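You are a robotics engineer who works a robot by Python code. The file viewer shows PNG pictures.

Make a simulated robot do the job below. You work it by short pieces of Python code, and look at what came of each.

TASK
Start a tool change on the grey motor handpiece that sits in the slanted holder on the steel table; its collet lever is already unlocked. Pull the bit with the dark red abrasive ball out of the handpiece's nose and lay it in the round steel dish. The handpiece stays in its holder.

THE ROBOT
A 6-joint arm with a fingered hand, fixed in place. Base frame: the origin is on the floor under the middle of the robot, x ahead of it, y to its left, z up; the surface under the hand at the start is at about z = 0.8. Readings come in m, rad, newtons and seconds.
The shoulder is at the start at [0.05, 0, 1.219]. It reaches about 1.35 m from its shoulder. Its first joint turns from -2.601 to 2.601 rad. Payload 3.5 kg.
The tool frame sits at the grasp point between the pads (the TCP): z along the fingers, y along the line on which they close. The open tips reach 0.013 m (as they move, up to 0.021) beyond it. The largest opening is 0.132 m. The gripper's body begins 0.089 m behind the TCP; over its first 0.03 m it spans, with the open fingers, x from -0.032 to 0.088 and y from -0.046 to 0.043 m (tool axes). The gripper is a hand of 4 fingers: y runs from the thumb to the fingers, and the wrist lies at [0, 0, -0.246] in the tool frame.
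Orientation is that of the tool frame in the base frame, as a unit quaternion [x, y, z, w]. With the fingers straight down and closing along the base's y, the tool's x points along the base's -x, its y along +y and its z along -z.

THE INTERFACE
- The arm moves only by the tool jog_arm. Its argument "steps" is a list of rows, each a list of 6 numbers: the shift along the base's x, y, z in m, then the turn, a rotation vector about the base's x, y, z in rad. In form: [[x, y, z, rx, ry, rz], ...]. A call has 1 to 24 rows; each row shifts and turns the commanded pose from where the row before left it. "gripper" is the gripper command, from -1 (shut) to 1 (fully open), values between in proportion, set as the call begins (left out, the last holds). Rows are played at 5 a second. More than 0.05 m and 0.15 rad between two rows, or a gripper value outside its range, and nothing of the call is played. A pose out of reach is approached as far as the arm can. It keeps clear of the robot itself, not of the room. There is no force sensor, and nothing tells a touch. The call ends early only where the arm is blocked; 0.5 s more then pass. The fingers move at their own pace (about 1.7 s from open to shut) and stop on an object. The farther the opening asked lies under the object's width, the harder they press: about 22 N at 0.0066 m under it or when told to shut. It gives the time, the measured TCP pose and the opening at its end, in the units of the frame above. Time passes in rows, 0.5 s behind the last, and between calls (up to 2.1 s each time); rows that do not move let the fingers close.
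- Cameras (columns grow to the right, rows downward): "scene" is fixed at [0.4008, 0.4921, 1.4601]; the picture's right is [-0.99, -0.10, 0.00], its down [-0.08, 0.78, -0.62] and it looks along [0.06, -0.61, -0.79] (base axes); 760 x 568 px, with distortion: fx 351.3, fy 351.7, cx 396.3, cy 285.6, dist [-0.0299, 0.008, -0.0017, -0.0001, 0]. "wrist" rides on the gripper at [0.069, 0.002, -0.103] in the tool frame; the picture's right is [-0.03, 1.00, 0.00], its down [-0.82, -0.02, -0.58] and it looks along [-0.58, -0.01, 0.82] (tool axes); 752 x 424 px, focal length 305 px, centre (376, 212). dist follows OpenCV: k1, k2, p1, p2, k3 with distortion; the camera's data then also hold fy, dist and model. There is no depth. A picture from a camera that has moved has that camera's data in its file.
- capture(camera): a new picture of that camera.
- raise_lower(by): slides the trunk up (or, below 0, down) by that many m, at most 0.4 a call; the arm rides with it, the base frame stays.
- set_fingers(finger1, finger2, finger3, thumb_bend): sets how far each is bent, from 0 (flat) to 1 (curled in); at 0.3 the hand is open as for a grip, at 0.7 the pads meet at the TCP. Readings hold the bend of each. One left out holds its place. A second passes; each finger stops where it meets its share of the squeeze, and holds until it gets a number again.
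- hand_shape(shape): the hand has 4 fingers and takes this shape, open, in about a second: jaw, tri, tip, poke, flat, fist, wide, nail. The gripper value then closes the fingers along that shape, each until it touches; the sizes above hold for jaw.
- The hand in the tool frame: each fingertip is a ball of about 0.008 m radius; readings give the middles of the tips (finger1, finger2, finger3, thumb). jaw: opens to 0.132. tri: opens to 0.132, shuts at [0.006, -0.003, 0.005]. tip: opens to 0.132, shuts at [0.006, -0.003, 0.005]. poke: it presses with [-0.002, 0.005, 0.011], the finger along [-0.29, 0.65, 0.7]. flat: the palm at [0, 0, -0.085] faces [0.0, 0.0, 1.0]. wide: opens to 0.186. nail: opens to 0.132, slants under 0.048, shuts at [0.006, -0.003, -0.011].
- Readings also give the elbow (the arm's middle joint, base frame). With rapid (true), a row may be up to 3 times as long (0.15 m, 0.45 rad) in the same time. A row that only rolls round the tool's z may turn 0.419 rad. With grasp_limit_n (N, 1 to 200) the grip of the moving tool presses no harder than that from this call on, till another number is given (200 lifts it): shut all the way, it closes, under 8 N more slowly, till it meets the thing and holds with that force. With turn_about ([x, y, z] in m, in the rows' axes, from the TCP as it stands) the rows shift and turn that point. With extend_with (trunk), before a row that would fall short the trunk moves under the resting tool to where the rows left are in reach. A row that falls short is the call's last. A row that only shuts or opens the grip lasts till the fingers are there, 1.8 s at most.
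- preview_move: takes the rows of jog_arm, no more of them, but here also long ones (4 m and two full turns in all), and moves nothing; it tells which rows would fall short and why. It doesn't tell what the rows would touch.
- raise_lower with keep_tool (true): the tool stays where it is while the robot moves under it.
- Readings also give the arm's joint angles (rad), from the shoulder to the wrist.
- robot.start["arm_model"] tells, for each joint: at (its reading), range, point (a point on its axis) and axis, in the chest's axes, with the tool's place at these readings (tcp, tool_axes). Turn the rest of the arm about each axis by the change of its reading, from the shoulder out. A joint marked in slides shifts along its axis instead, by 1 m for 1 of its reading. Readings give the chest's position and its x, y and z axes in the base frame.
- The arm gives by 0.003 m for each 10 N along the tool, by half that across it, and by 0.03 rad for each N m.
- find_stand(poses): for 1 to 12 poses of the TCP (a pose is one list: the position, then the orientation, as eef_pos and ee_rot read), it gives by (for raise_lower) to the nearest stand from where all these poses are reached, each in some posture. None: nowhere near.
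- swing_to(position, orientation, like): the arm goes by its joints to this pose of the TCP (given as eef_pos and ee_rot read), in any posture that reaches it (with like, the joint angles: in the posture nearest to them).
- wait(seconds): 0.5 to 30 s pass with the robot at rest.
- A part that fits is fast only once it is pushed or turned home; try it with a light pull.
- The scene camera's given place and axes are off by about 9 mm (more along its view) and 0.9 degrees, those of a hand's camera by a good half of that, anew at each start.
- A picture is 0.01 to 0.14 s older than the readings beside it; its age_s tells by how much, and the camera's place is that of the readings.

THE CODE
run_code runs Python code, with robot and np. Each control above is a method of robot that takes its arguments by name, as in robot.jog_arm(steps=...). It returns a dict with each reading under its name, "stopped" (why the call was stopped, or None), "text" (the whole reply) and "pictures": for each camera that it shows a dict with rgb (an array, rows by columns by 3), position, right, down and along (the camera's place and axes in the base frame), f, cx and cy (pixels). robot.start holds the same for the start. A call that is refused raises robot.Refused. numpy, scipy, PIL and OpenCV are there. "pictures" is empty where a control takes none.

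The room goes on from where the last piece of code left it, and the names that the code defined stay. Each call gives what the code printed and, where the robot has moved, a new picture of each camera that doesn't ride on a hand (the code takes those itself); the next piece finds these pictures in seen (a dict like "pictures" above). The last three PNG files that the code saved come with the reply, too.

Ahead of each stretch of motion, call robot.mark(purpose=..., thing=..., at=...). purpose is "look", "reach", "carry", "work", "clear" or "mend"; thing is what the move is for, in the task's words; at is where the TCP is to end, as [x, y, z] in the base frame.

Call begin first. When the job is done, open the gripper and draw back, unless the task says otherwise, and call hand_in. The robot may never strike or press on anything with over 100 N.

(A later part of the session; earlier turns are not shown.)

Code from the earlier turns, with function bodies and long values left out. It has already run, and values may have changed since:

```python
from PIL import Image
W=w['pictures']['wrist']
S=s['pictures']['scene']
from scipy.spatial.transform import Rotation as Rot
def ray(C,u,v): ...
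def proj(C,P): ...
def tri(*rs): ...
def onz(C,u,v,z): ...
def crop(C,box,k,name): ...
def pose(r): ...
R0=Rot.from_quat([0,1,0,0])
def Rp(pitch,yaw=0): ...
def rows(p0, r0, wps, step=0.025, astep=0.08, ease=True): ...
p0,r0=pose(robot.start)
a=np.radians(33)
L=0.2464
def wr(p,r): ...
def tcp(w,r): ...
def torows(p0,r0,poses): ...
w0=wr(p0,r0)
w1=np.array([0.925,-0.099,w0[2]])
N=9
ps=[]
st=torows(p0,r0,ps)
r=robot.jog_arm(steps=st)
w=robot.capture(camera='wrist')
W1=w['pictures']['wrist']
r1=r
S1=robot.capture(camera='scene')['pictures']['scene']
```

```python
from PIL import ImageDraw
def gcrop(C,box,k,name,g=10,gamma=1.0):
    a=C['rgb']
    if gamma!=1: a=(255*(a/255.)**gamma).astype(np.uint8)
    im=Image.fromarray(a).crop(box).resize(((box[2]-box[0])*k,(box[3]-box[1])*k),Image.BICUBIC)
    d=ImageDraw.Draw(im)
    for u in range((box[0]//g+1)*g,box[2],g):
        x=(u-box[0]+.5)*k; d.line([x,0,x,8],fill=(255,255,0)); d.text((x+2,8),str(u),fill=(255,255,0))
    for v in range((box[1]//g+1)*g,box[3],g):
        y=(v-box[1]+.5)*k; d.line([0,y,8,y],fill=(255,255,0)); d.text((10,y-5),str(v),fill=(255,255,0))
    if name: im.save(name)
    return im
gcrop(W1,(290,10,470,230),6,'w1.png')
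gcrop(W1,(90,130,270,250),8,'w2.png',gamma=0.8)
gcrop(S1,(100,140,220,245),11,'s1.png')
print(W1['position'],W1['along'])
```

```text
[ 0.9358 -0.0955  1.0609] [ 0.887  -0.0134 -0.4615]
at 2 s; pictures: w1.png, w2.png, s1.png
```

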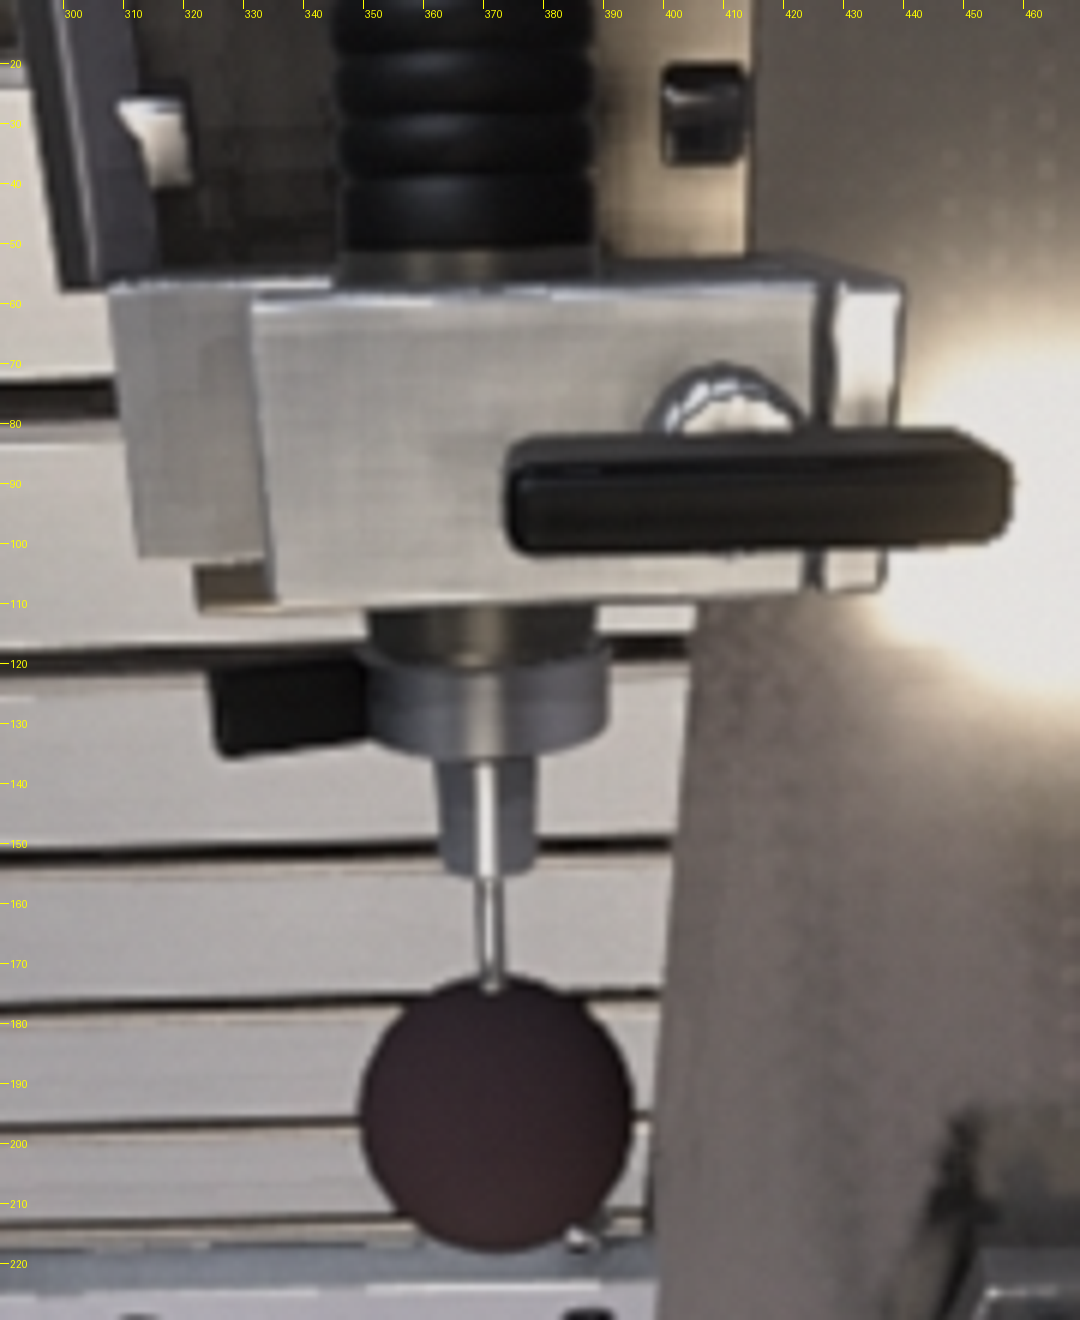

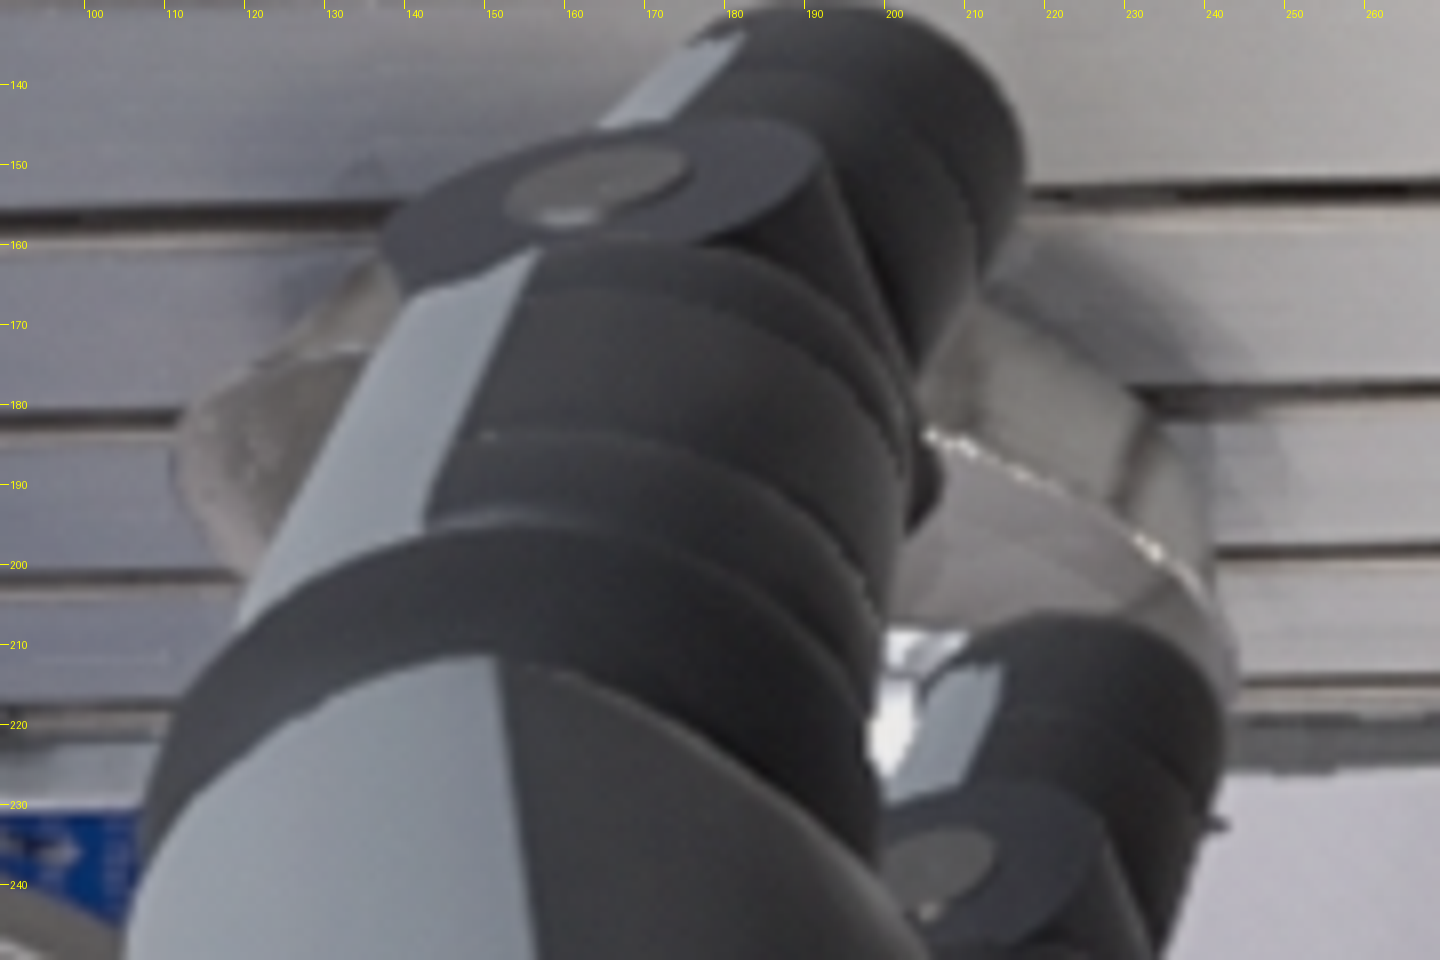

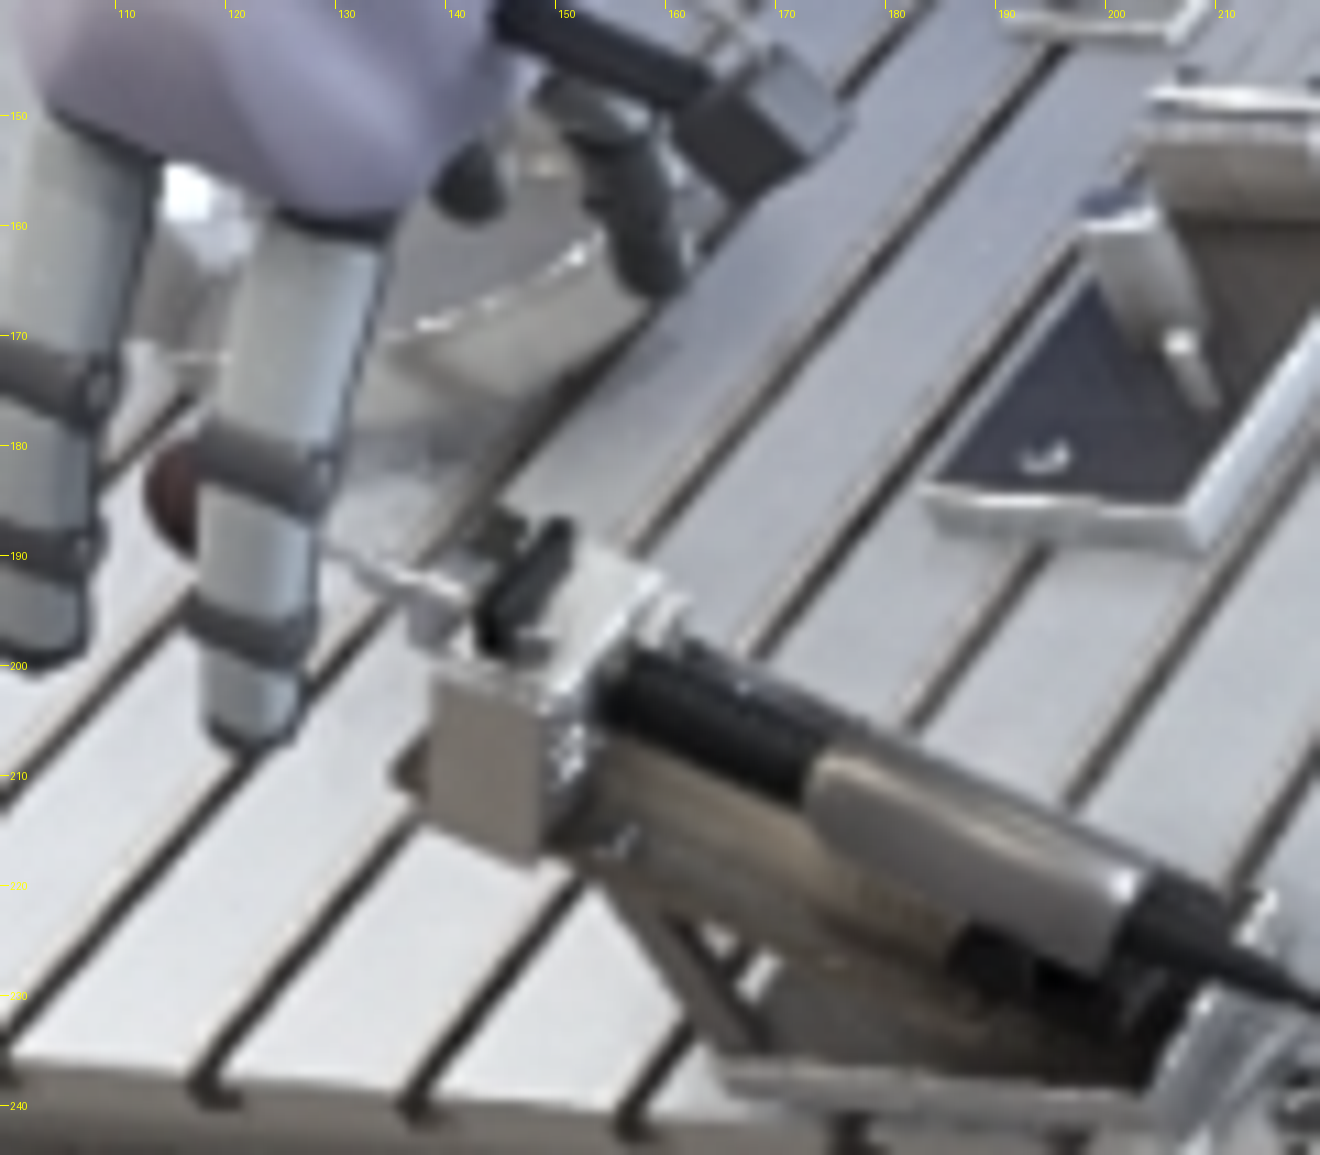

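```python
from scipy.ndimage import map_coordinates
from scipy.optimize import least_squares
def edgepts(C,c,rx,ry,angs,span=5,ch=None):
    g=C['rgb'].astype(float); g=g.mean(2) if ch is None else g[...,ch]
    out=[]
    for a in np.radians(angs):
        d=np.array([rx*np.cos(a),ry*np.sin(a)]);n=np.linalg.norm(d);d/=n
        t=np.arange(n-span,n+span,0.1)
        v=map_coordinates(g,[c[1]+t*d[1],c[0]+t*d[0]],order=3,mode='nearest')
        gr=np.convolve(np.gradient(v),np.ones(7)/7,'same')
        out.append(np.array(c)+t[np.argmax(gr)]*d)
    return np.array(out)
bW=edgepts(W,(367,363),21,23.5,list(range(-70,25,8))+list(range(115,250,8)),3)
bW1=edgepts(W1,(372.3,194.9),23,23.3,list(range(-70,30,8))+list(range(80,250,8)),3)
bS=edgepts(S,(120,185),7.3,6.2,list(range(30,300,15)),2.5)
tp={3:edgepts(W,(193.4,149.6),24,21,range(-90,5,10),4),2:edgepts(W,(223.1,223.4),20,17.6,range(-90,5,10),4),
    0:edgepts(W,(567.8,139.9),24,21,range(175,271,10),4),1:edgepts(W,(541.1,216.5),20,17.6,range(175,271,10),4)}
im=gcrop(W,(160,100,600,400),3,None);d=ImageDraw.Draw(im)
for P in [bW]+list(tp.values()):
    for u,v in P: x,y=(u-160+.5)*3,(v-100+.5)*3; d.ellipse([x-1,y-1,x+1,y+1],fill=(255,0,0))
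im.save('w1.png')
gcrop(S,(100,140,220,245),11,'s0.png')
p1,R1=pose(r1)
for t in r1['fingertips']: print(proj(S1,p1+R1.apply(t)))
for C,(p,R_) in ((W,(p0,r0)),(W1,(p1,R1))):
    print(R_.inv().apply(C['position']-p),R_.inv().apply(C['right']),R_.inv().apply(C['along']))
```

```text
[124.64113148 206.82724436]
[105.73642772 199.75671855]
[144.28834802 159.67954422]
[160.82888293 166.37252837]
[ 0.0694  0.0039 -0.1037] [-0.0251  0.9997 -0.001 ] [-0.5765 -0.0137  0.8169]
[ 0.06875076  0.00358164 -0.1020846 ] [-2.57861689e-02  9.99651866e-01  1.14708853e-05] [-0.57817445 -0.01490738  0.81573456]
at 2 s; pictures: w1.png, s0.png
```

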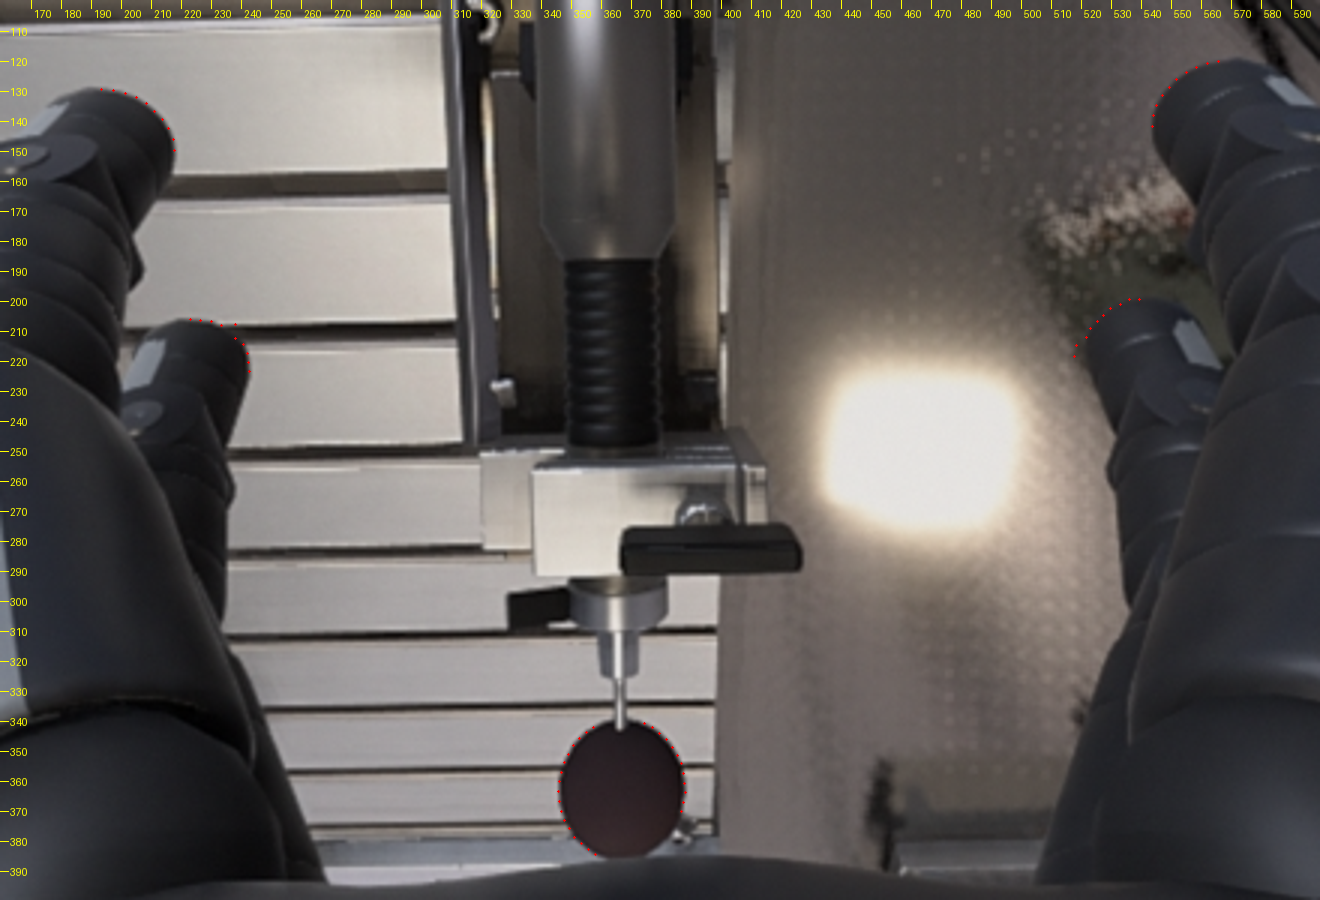

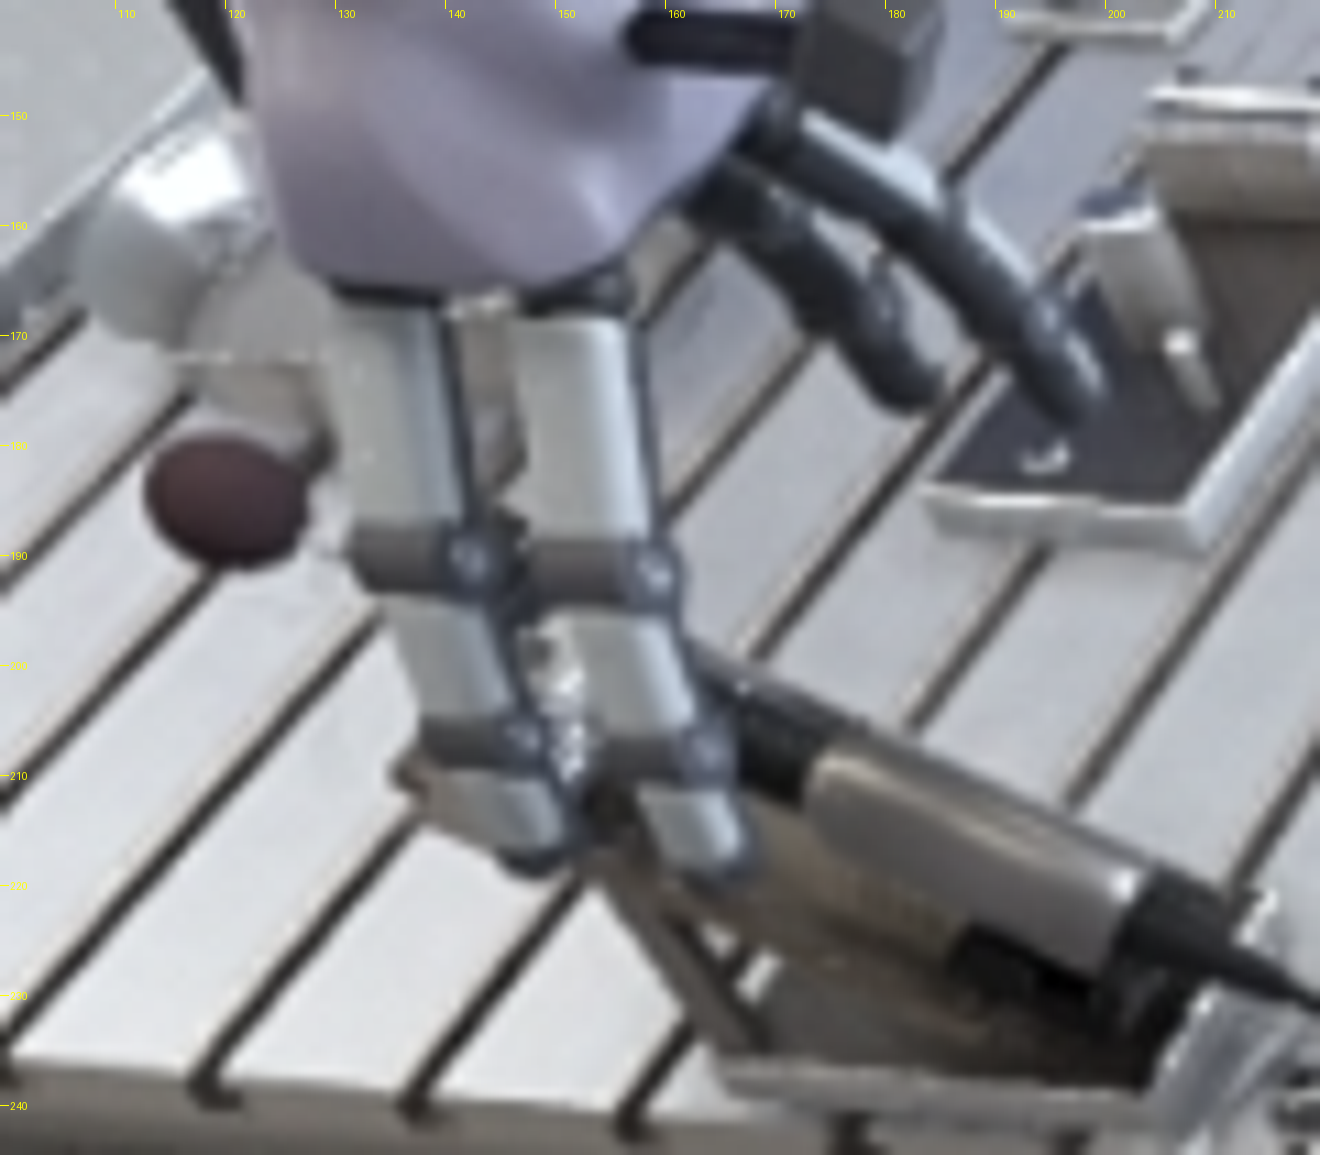

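```python
def adj(C,dp,dr,Rt=None,ep=np.zeros(3),er=np.zeros(3)):
    D=dict(C)
    if Rt is not None: dp=Rt.apply(dp);dr=Rt.apply(dr)
    Q=Rot.from_rotvec(dr+er)
    D['position']=C['position']+dp+ep
    for k in('right','down','along'): D[k]=Q.apply(C[k])
    return D
def sph(C,pts,c,rad):
    o=[]
    for u,v in pts:
        a,d=ray(C,u,v); q=c-a
        o.append((np.linalg.norm(np.cross(q,d))-rad)/np.linalg.norm(q)*C['f'])
    return np.array(o)
tipsT=np.array([[.018,.074,.005],[-.018,.074,.005],[-.018,-.074,.005],[.018,-.074,.005]])
tipS={'S':[(164.3,216.3),(147.8,215.7),(181.5,173.7),(196.5,175)],'S1':[(122.3,204),(103,196.5),(142.3,156.3),(158.3,163)]}
feat={'bRL':{'W':(337.1,256.9),'W1':(331.5,60),'S':(159,191.5,2)},'bFL':{'W':(338.1,291.4),'W1':(335.3,110)},
 'bRR':{'W':(414.9,254.8),'W1':(440,57.5),'S':(149,202.7,1)},'pRL':{'W':(319.6,250.5),'W1':(307.7,57.5)},'pFL':{'W':(320.5,282.5),'W1':(312.5,102.3)},
 'lF':{'W':(329.1,309.1),'W1':(326,135.8)},'nut':{'W':(387.4,376.6,1.5),'W1':(386.5,216.2,1.5),'S':(44.5,224,1)}}
axp={'nose':{'W':(366.1,324.9),'W1':(371,154.8),'S':(132.7,190.9,1)},'col':{'W':(366,305.6,1),'W1':(370.8,130.8,1)},
 'j':{'W':(363.4,185.1,1),'S':(174.5,208.7,.6)},'rear':{'W':(361,84,2),'S':(202.2,223.5,.6)},'cone':{'W':(358.8,25.3,1),'S':(217.7,230,1)}}
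views={'W':(W,p0,r0,bW),'W1':(W1,p1,R1,bW1)}
def unpack(x):
    cams={'S':adj(S,x[6:9],x[9:12])};i=19;E={}
    for k,(C,p,R_,b) in views.items():
        cams[k]=adj(C,x[0:3],x[3:6],R_,x[i:i+3],x[i+3:i+6]);E[k]=x[i:i+6];i+=6
    B=x[12:15];el,az=x[16:18];ax=np.array([np.cos(el)*np.cos(az),np.cos(el)*np.sin(az),np.sin(el)])
    P={}
    for k in feat: P[k]=x[i:i+3];i+=3
    for k in axp: P[k]=B+ax*x[i];i+=1
    return cams,E,B,ax,P
def res(x):
    cams,E,B,ax,P=unpack(x);o=[x[0:3]/.003,x[3:6]/.006,x[6:9]/.006,x[9:12]/.01,[(x[18]-.0085)/.001]]
    for k,(C,p,R_,b) in views.items():
        o+=[E[k][:3]/.0007,E[k][3:]/.0015,sph(cams[k],b,B,x[15])/.6]
    o.append(sph(cams['S'],bS,B,x[15])/.8)
    for j,pts in tp.items():
        o.append(sph(adj(W,x[0:3],x[3:6],r0),pts,W['position']+r0.apply(tipsT[j]-np.array([.0691,.0037,-.1029])),x[18])/3)
    for k,(p,R_) in (('S',(p0,r0)),('S1',(p1,R1))):
        for t,uv in zip(tipsT,tipS[k]): o.append((proj(cams['S'],p+R_.apply(t))-uv)/.8)
    for F in(feat,axp):
        for k,ob in F.items():
            for c,uv in ob.items(): o.append((proj(cams[c],P[k])-uv[:2])/(uv[2] if len(uv)>2 else .6))
    for a_,b_ in(('bRL','bFL'),('pRL','pFL')): o.append(np.cross(P[b_]-P[a_],ax)/.0004)
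    return np.concatenate([np.ravel(a) for a in o])
def solve():
    x=[0]*12+[1.088,-.1,.975,.013,.58,0,.0085]+[0]*6*len(views)
    for k,ob in feat.items(): x+=list(tri(*[ray({'S':S,**{n:v[0] for n,v in views.items()}}[c],*uv[:2]) for c,uv in ob.items()])[0])
    x+=[-.027,-.04,-.12,-.18,-.22][:len(axp)]
    s=least_squares(res,np.array(x,float),loss='soft_l1',x_scale=.001)
    sd=np.sqrt(np.diag(np.linalg.inv(s.jac.T@s.jac)))
    x=s.x;np.set_printoptions(precision=4,suppress=True)
    print('cost',s.cost,len(s.fun),'max',np.abs(s.fun).max());print('wrist',x[:6],'scene',x[6:12]);print('ball',x[12:16],sd[12:16],'el,az',np.degrees(x[16:18]),np.degrees(sd[16:18]),'tip r',x[18])
    cams,E,B,ax,P=unpack(x)
    for k in P: print(k,P[k],(P[k]-B)@ax)
    return x,cams,B,ax,P
X,cams,B,ax,P=solve()
```

```text
cost 21.335242536455223 225 max 3.844967864428037
wrist [-0.0021 -0.0041 -0.0055 -0.0011 -0.0013  0.0001] scene [-0.0003 -0.     -0.0016  0.0044  0.005  -0.0001]
ball [ 1.0938 -0.1034  0.973   0.014 ] [0.0019 0.0009 0.0014 0.0002] el,az [33.1327 -0.145 ] [0.8668 0.3415] tip r 0.008755089971849732
bRL [ 1.0207 -0.1185  0.9485] -0.07458255351280822
bFL [ 1.038  -0.1186  0.9599] -0.05386013899680017
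bRR [ 1.02   -0.0723  0.9494] -0.07473234346453293
pRL [ 1.0324 -0.1332  0.9299] -0.07490172991192104
pFL [ 1.0502 -0.1333  0.9415] -0.053704725889465656
lF [ 1.0591 -0.1267  0.9564] -0.03805840701196468
nut [ 1.3857 -0.0874  0.8402] 0.17187086699331905
nose [ 1.0726 -0.1033  0.9592] -0.025328421571407113
col [ 1.0614 -0.1033  0.9519] -0.03861846862609569
j [ 0.9952 -0.1032  0.9087] -0.11776348360915323
rear [ 0.9405 -0.103   0.873 ] -0.18301000823186164
cone [ 0.9095 -0.1029  0.8528] -0.22003932101860935
at 2 s; pictures: none, as the robot has not moved
```

```python
rimW=[(111.5,187),(116,179),(131,173),(206,184),(210,185),(218,188.5),(233,198),(240,204),(244,213),(118,199)]
rimS=[(107,163),(110,169),(117,172),(125,172),(138,169),(144,166.5),(152,163),(112,154),(118,150)]
def rimres(x,obs):
    th=np.linspace(0,2*np.pi,720);Pp=np.c_[x[0]+x[3]*np.cos(th),x[1]+x[3]*np.sin(th),np.full(720,x[2])]
    o=[]
    for C,pts in obs:
        for u,v in pts:
            q=onz(C,u,v,x[2]);o.append((np.hypot(q[0]-x[0],q[1]-x[1])-x[3])*1000)
    return o
s=least_squares(rimres,[1.28,-.35,.86,.07],args=([(cams['W1'],rimW),(cams['S'],rimS)],));print(s.x,np.round(s.fun,1))
for z in(0.81,0.82,0.83,0.84):
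    print(z,[onz(cams['S'],*uv,z)[:2] for uv in[(43,230.5),(62,232.5),(81,234),(100,235.5),(118,237.5),(137,239),(156,241)]])
    print('  ',[onz(cams['W1'],*uv,z)[:2] for uv in[(398,212),(398,195),(399,175),(401,151),(404,117)]])
print('fixture corner',tri(ray(cams['S'],183.5,184),ray(cams['W1'],154,62)), 'screw',tri(ray(cams['S'],194.5,180.5),ray(cams['W1'],104,33)))
gcrop(S1,(20,130,180,260),8,'s1.png')
gcrop(W1,(0,0,420,240),3,'w1.png',g=20)
```

```text
[ 1.2665 -0.3457  0.8809  0.0727] [-1.6 -0.6  1.   0.3  1.5  1.4 -0.1  0.  -1.3 -2.9 -3.1 -2.7  0.7  0.7
 -0.8 -1.7  2.8  2.3  3.9]
0.81 [array([ 1.4209, -0.0927]), array([ 1.3633, -0.0911]), array([ 1.3075, -0.0914]), array([ 1.2522, -0.0915]), array([ 1.199 , -0.0897]), array([ 1.1449, -0.0898]), array([ 1.0903, -0.0882])]
   [array([ 1.4318, -0.0656]), array([ 1.3706, -0.0683]), array([ 1.3123, -0.0694]), array([ 1.2564, -0.0694]), array([ 1.1954, -0.0692])]
0.82 [array([ 1.4052, -0.0837]), array([ 1.3484, -0.0822]), array([ 1.2935, -0.0824]), array([ 1.2391, -0.0825]), array([ 1.1867, -0.0807]), array([ 1.1334, -0.0808]), array([ 1.0797, -0.0793])]
   [array([ 1.4125, -0.0669]), array([ 1.3536, -0.0695]), array([ 1.2976, -0.0705]), array([ 1.2439, -0.0705]), array([ 1.1852, -0.0703])]
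0.83 [array([ 1.3895, -0.0747]), array([ 1.3336, -0.0732]), array([ 1.2795, -0.0734]), array([ 1.2259, -0.0735]), array([ 1.1744, -0.0717]), array([ 1.1219, -0.0719]), array([ 1.069 , -0.0703])]
   [array([ 1.3931, -0.0682]), array([ 1.3366, -0.0707]), array([ 1.2829, -0.0717]), array([ 1.2314, -0.0717]), array([ 1.1751, -0.0715])]
0.84 [array([ 1.3737, -0.0657]), array([ 1.3187, -0.0642]), array([ 1.2655, -0.0644]), array([ 1.2128, -0.0645]), array([ 1.1621, -0.0627]), array([ 1.1104, -0.0629]), array([ 1.0584, -0.0614])]
   [array([ 1.3738, -0.0695]), array([ 1.3197, -0.0719]), array([ 1.2682, -0.0729]), array([ 1.2188, -0.0728]), array([ 1.165 , -0.0727])]
fixture corner (array([ 1.0859, -0.2719,  0.8537]), [0.001593027209584659, 0.0015930272095847522]) screw (array([ 1.0657, -0.2957,  0.8496]), [0.001342575361730221, 0.001342575361730102])
at 2 s; pictures: s1.png, w1.png
```

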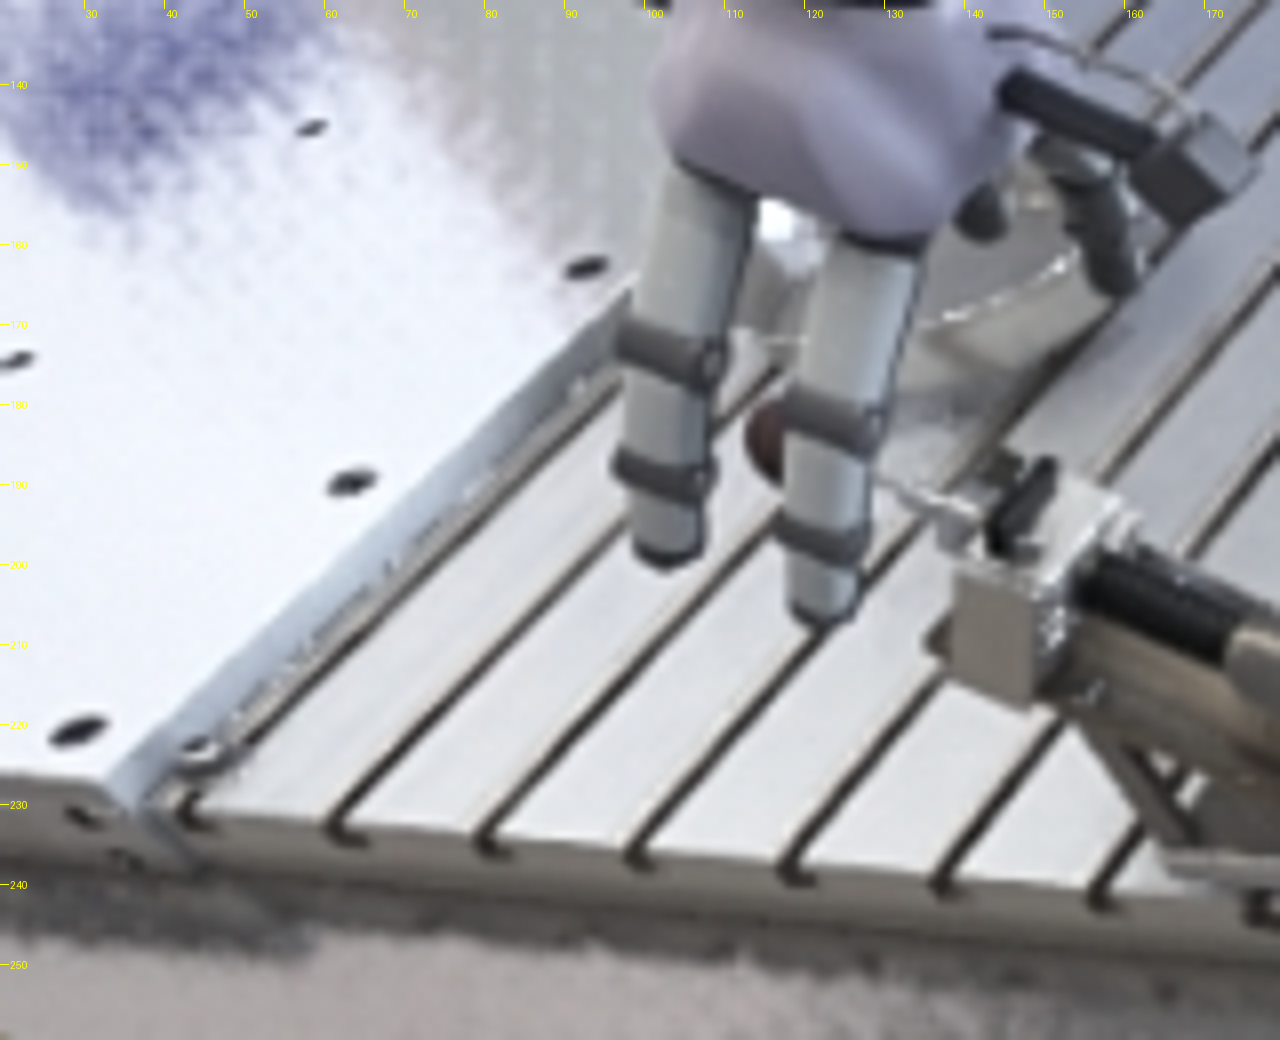

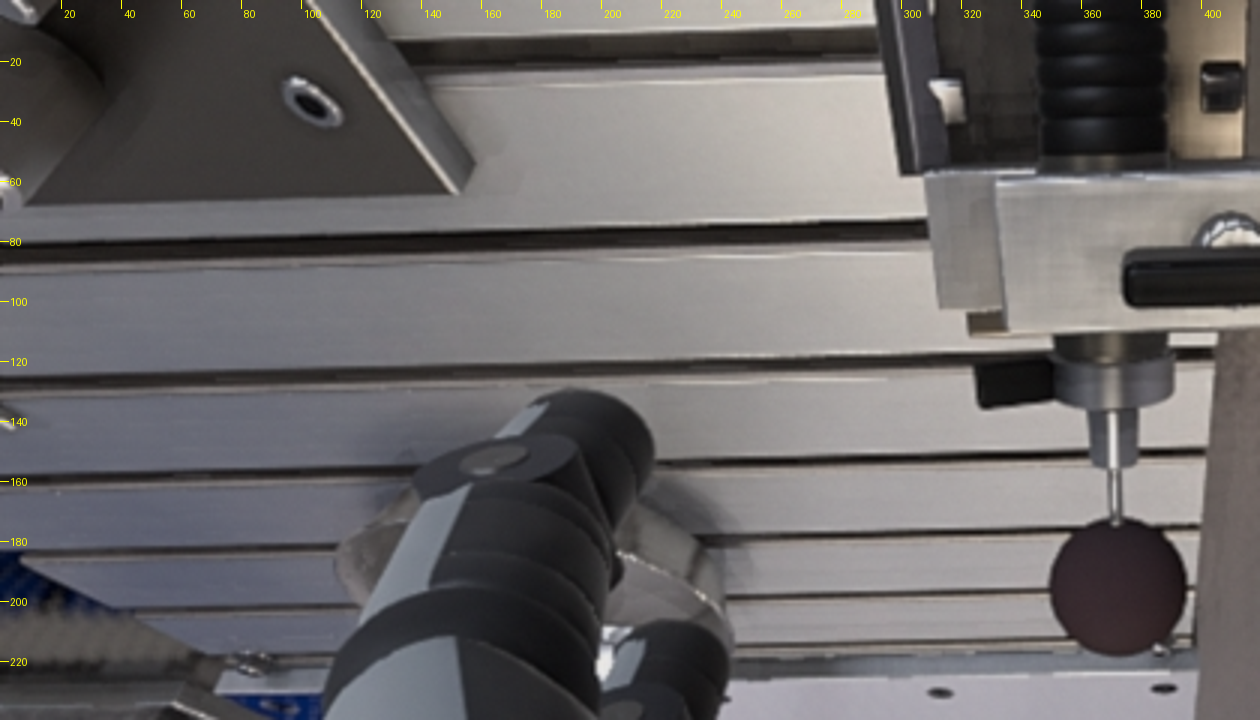

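```python
def ok(st): return robot.preview_move(steps=st)['text'].split('\n')[0]
print([(dz,ok([[0,0,dz/1000,0,0,0]])[:5]) for dz in range(-7,6)])
def Rg(beta,phi,a=None):
    a=ax if a is None else a
    b,f=np.radians([beta,phi]);yy=np.cross([0,0,1],a);yy/=np.linalg.norm(yy);n0=np.cross(a,yy)
    n=np.cos(f)*n0-np.sin(f)*yy
    z=-np.cos(b)*n+np.sin(b)*a;x=-np.cos(b)*a-np.sin(b)*n
    return Rot.from_matrix(np.c_[x,np.cross(z,x),z])
bT=np.array([0.018,0,0.005])
Rgr=Rg(22,25);pg=B-Rgr.apply(bT);wg=wr(pg,Rgr);print(pg,wg,Rgr.as_matrix())
from scipy.spatial.transform import Slerp
def wpath(p,r,w_end,r_end,N,mix=.5):
    w_=wr(p,r);sl=Slerp([0,1],Rot.concatenate([r,r_end]));ps=[]
    for i in range(1,N+1):
        t=i/N;e=(1-mix)*t+mix*(3*t*t-2*t**3)
        ww=w_+(np.array([w_end[0],w_end[1],w_[2]])-w_)*e;ps.append((tcp(ww,sl(e)),sl(e)))
    return ps
ps=wpath(p1,R1,wg,Rgr,8);st=torows(p1,R1,ps);print(np.round(st,3));print(robot.preview_move(steps=st)['text'])
yaw=np.degrees(np.arctan2(-.348,1.22))
for rad in(1.09,1.1,1.105,1.11):
    we=np.array([.05+rad*np.cos(np.radians(yaw)),rad*np.sin(np.radians(yaw))])
    print(rad,ok(torows(p1,R1,wpath(p1,R1,we,Rp(44,yaw),12))))
print('pin',tri(ray(cams['S'],201,157.5),ray(cams['W'],73,240)),'block',tri(ray(cams['S'],204,148),ray(cams['W'],20,255)))
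print('T',tri(ray(cams['W'],425,285),ray(cams['W1'],456,95),ray(cams['S'],143.5,195.5)),tri(ray(cams['W'],368,286),ray(cams['W1'],376,96),ray(cams['S'],150.5,187.5)))
```

```text
[(-7, 'would'), (-6, 'would'), (-5, 'would'), (-4, 'would'), (-3, 'every'), (-2, 'every'), (-1, 'every'), (0, 'every'), (1, 'every'), (2, 'every'), (3, 'would'), (4, 'would'), (5, 'would')]
[ 1.1005 -0.1082  0.9898] [ 0.9098 -0.2043  1.1127] [[-0.5905 -0.2287  0.774 ]
 [ 0.1598  0.9069  0.3899]
 [-0.7911  0.3539 -0.4989]]
[[ 0.007  0.     0.005  0.035 -0.04   0.012]
 [ 0.009  0.     0.008  0.05  -0.057  0.017]
 [ 0.01  -0.     0.011  0.059 -0.068  0.02 ]
 [ 0.01  -0.001  0.014  0.064 -0.074  0.022]
 [ 0.008 -0.002  0.016  0.064 -0.074  0.022]
 [ 0.006 -0.002  0.016  0.059 -0.068  0.02 ]
 [ 0.004 -0.002  0.015  0.05  -0.057  0.017]
 [ 0.002 -0.002  0.011  0.035 -0.04   0.012]]
every row is in reach
fingertips at the last pose, as now bent (base frame): [[1.077, -0.035, 1.108], [1.098, -0.041, 1.136], [1.132, -0.176, 1.084], [1.111, -0.17, 1.055]]
1.09 every row is in reach
1.1 every row is in reach
1.105 every row is in reach
1.11 every row is in reach
pin (array([ 1.0505, -0.3461,  0.8914]), [0.0022503264668140704, 0.002250326466814197]) block (array([ 1.0687, -0.4036,  0.8878]), [0.0003234054235766426, 0.0003234054235767656])
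T (array([ 1.0159, -0.0701,  0.9759]), [0.0003469700743164926, 0.0005206447415065739, 0.00017701137325410466]) (array([ 1.0165, -0.0996,  0.9751]), [0.00022019933134096638, 0.0002543379536773216, 9.635253087482838e-05])
at 2 s; pictures: scene
```

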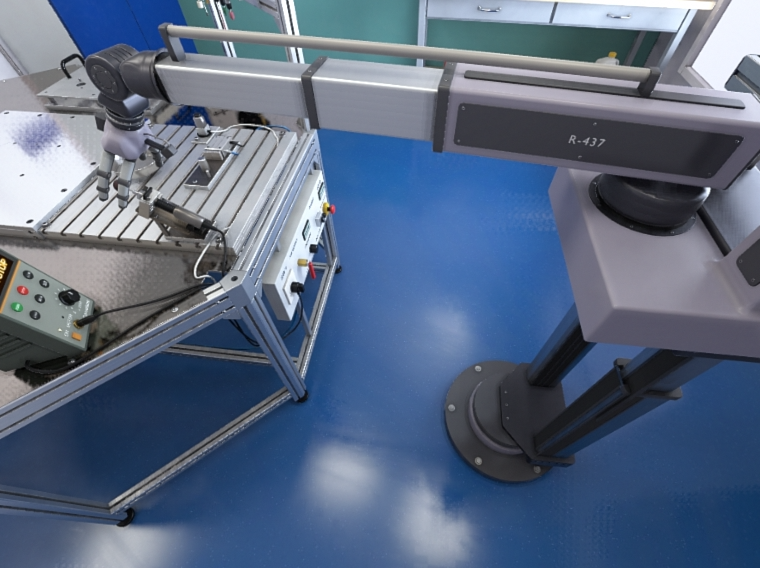

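```python
robot.mark(purpose='reach',thing='bit with the dark red abrasive ball',at=[float(x) for x in pg])
r=robot.jog_arm(steps=st,gripper=0.0); print(r['text']); print(ps[-1][0],ps[-1][1].as_quat())
def look():
    w=robot.capture(camera='wrist'); s=robot.capture(camera='scene')
    Image.fromarray(w['pictures']['wrist']['rgb']).resize((1504,848),Image.LANCZOS).save('w0.png')
    gcrop(s['pictures']['scene'],(40,90,260,260),6,'s1.png')
    return w['pictures']['wrist'],s['pictures']['scene'],w
W2,S2,w=look(); r2=r;p2,R2=pose(r); print(w['text'])
def cw(C,R_): return adj(C,X[0:3],X[3:6],R_)
print(proj(cw(W2,R2),B),[proj(cw(W2,R2),p2+R2.apply(t)) for t in r['fingertips']])
```

```text
time_s: 4.4
eef_pos: [1.1013, -0.1071, 1.0976]
ee_rot: [-0.02, 0.864, 0.215, 0.455]
grip_width: 0.0653
shape: jaw
bend: [0.5, 0.5, 0.5, 0.5]
fingertips: [[0.0185, 0.0409, 0.005], [-0.0185, 0.0413, 0.0056], [-0.0183, -0.0408, 0.005], [0.0177, -0.0407, 0.0047]]
joint angles: [0.232, 0.0, 0.175, 0.229, 0.846, -0.841, -2.19]
elbow: [0.8124, -0.1828, 1.2216]
joints allow a turn about the tool's z of: [5.061, -0.698]
trunk travel left (down, up): [-0.884, 0.086]
chest position: [0.0001, -0.0005, 1.2196]
chest axes: [[1.0, 0.0, 0.0], [0.0, 1.0, 0.0], [0.0, 0.0, 1.0]]
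[ 1.1005 -0.1082  1.0977] [-0.0199  0.8655  0.2148  0.4521]
taken
[ 279.5641 -118.6038] [array([491.3011, 145.7607]), array([476.4422, 219.7622]), array([301.057 , 223.5615]), array([286.0908, 152.6661])]
at 4 s; pictures: scene, w0.png, s1.png
```

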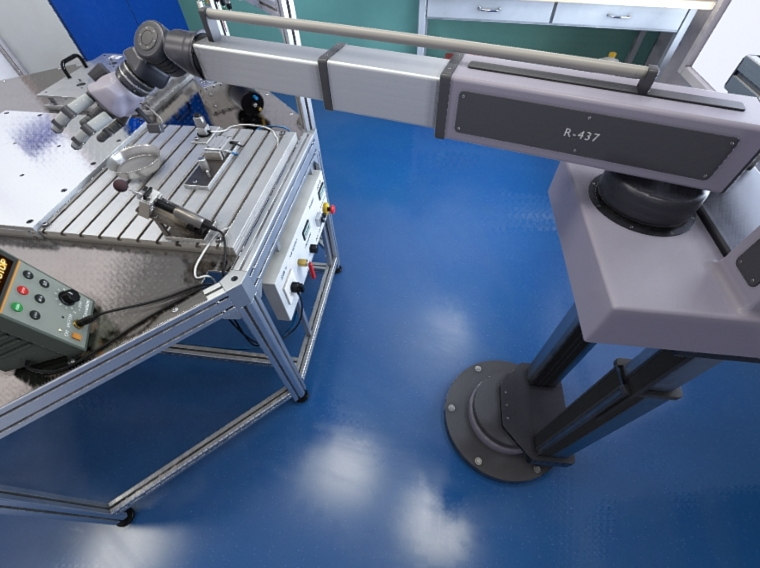

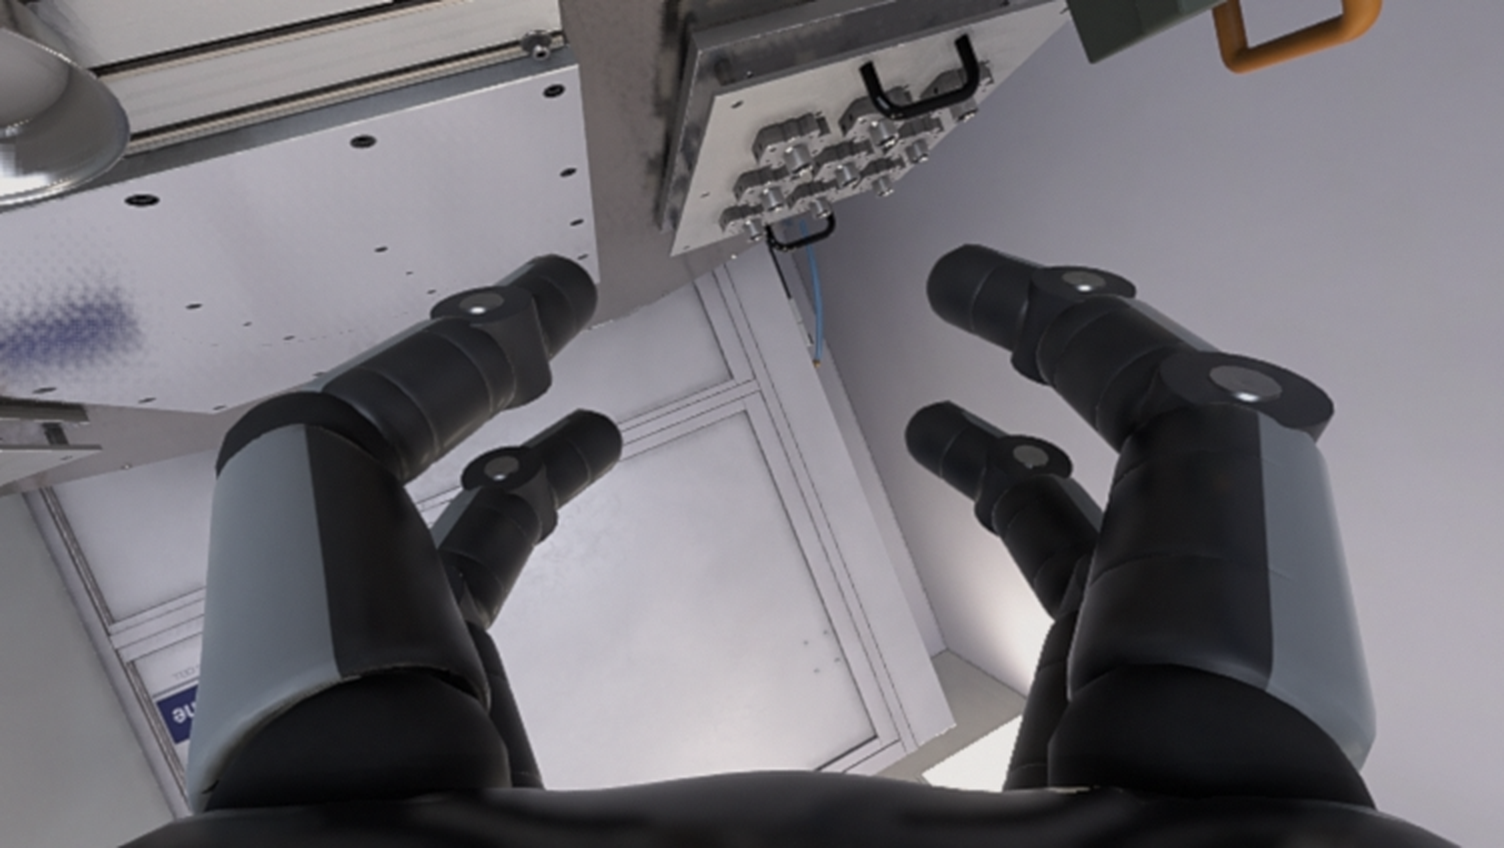

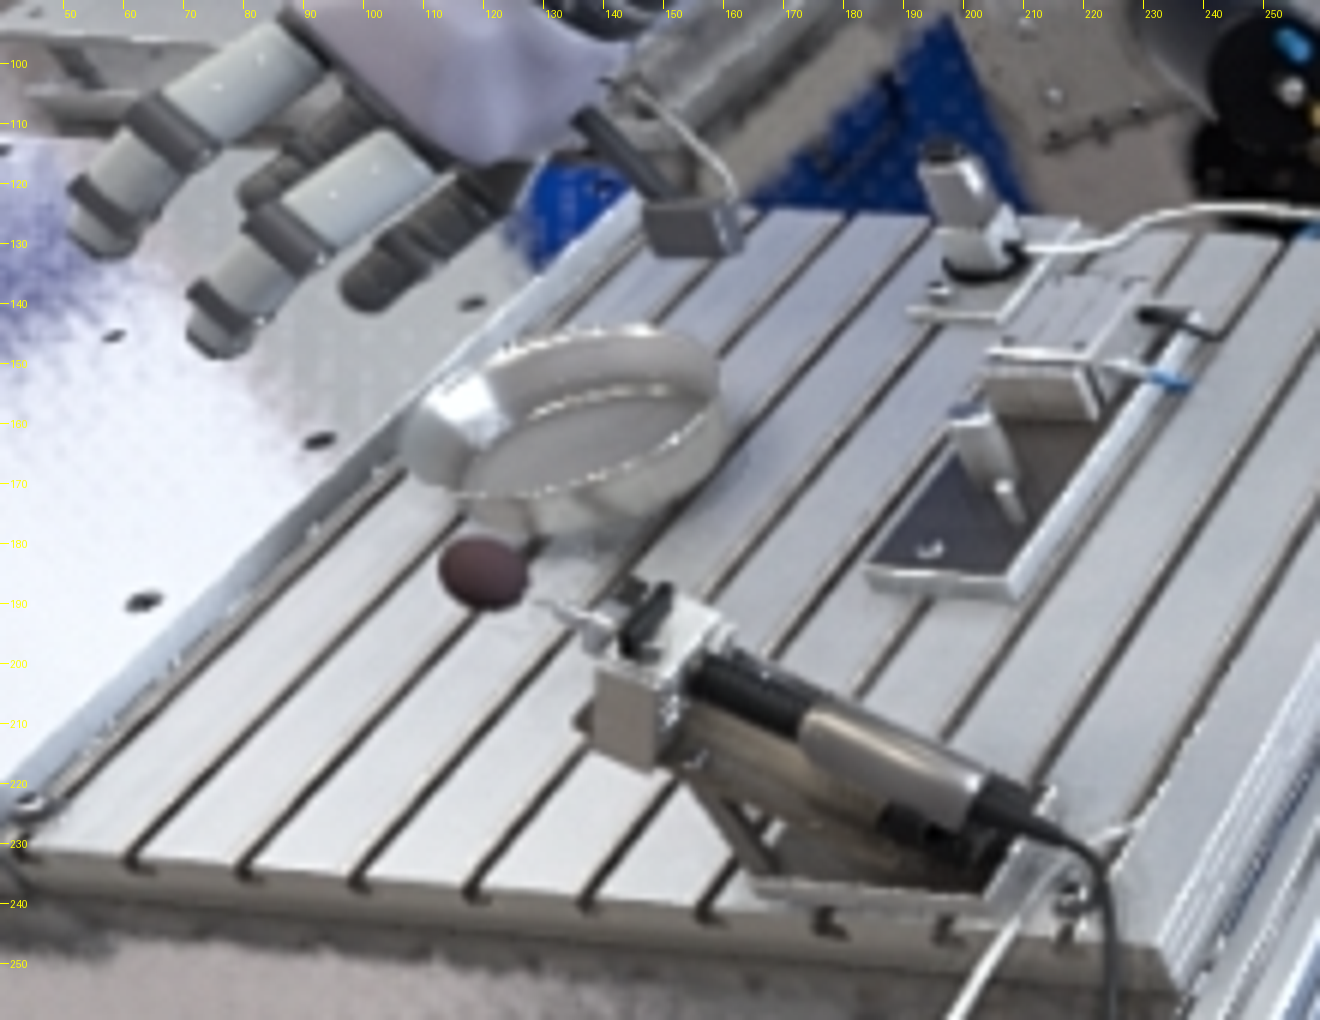

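```python
r=robot.raise_lower(by=float(pg[2]-p2[2])); print(r['text'])
W3,S3,w=look(); r3=r;p3,R3=pose(r)
print(proj(cw(W3,R3),B),[proj(cw(W3,R3),p3+R3.apply(t)) for t in r['fingertips']])
print(R3.inv().apply(W3['position']-p3))
gcrop(W3,(250,0,530,240),5,'w1.png')
```

```text
time_s: 6.2
eef_pos: [1.1009, -0.1077, 0.9898]
ee_rot: [-0.02, 0.864, 0.215, 0.455]
grip_width: 0.0653
shape: jaw
bend: [0.5, 0.5, 0.5, 0.5]
fingertips: [[0.0185, 0.0409, 0.005], [-0.0185, 0.0413, 0.0056], [-0.0183, -0.0408, 0.005], [0.0177, -0.0407, 0.0047]]
joint angles: [0.232, 0.0, 0.175, 0.229, 0.846, -0.84, -2.19]
elbow: [0.8128, -0.1801, 1.1132]
trunk travel left (down, up): [-0.776, 0.194]
chest position: [-0.0021, -0.0002, 1.1108]
chest axes: [[1.0, 0.0, 0.0001], [0.0, 1.0, 0.0], [-0.0001, 0.0, 1.0]]
[383.8798 148.1813] [array([489.2191, 144.2923]), array([474.615 , 219.1118]), array([297.8617, 223.1999]), array([282.1856, 151.5105])]
[ 0.0692  0.0018 -0.1024]
at 6 s; pictures: scene, w0.png, s1.png, w1.png
```

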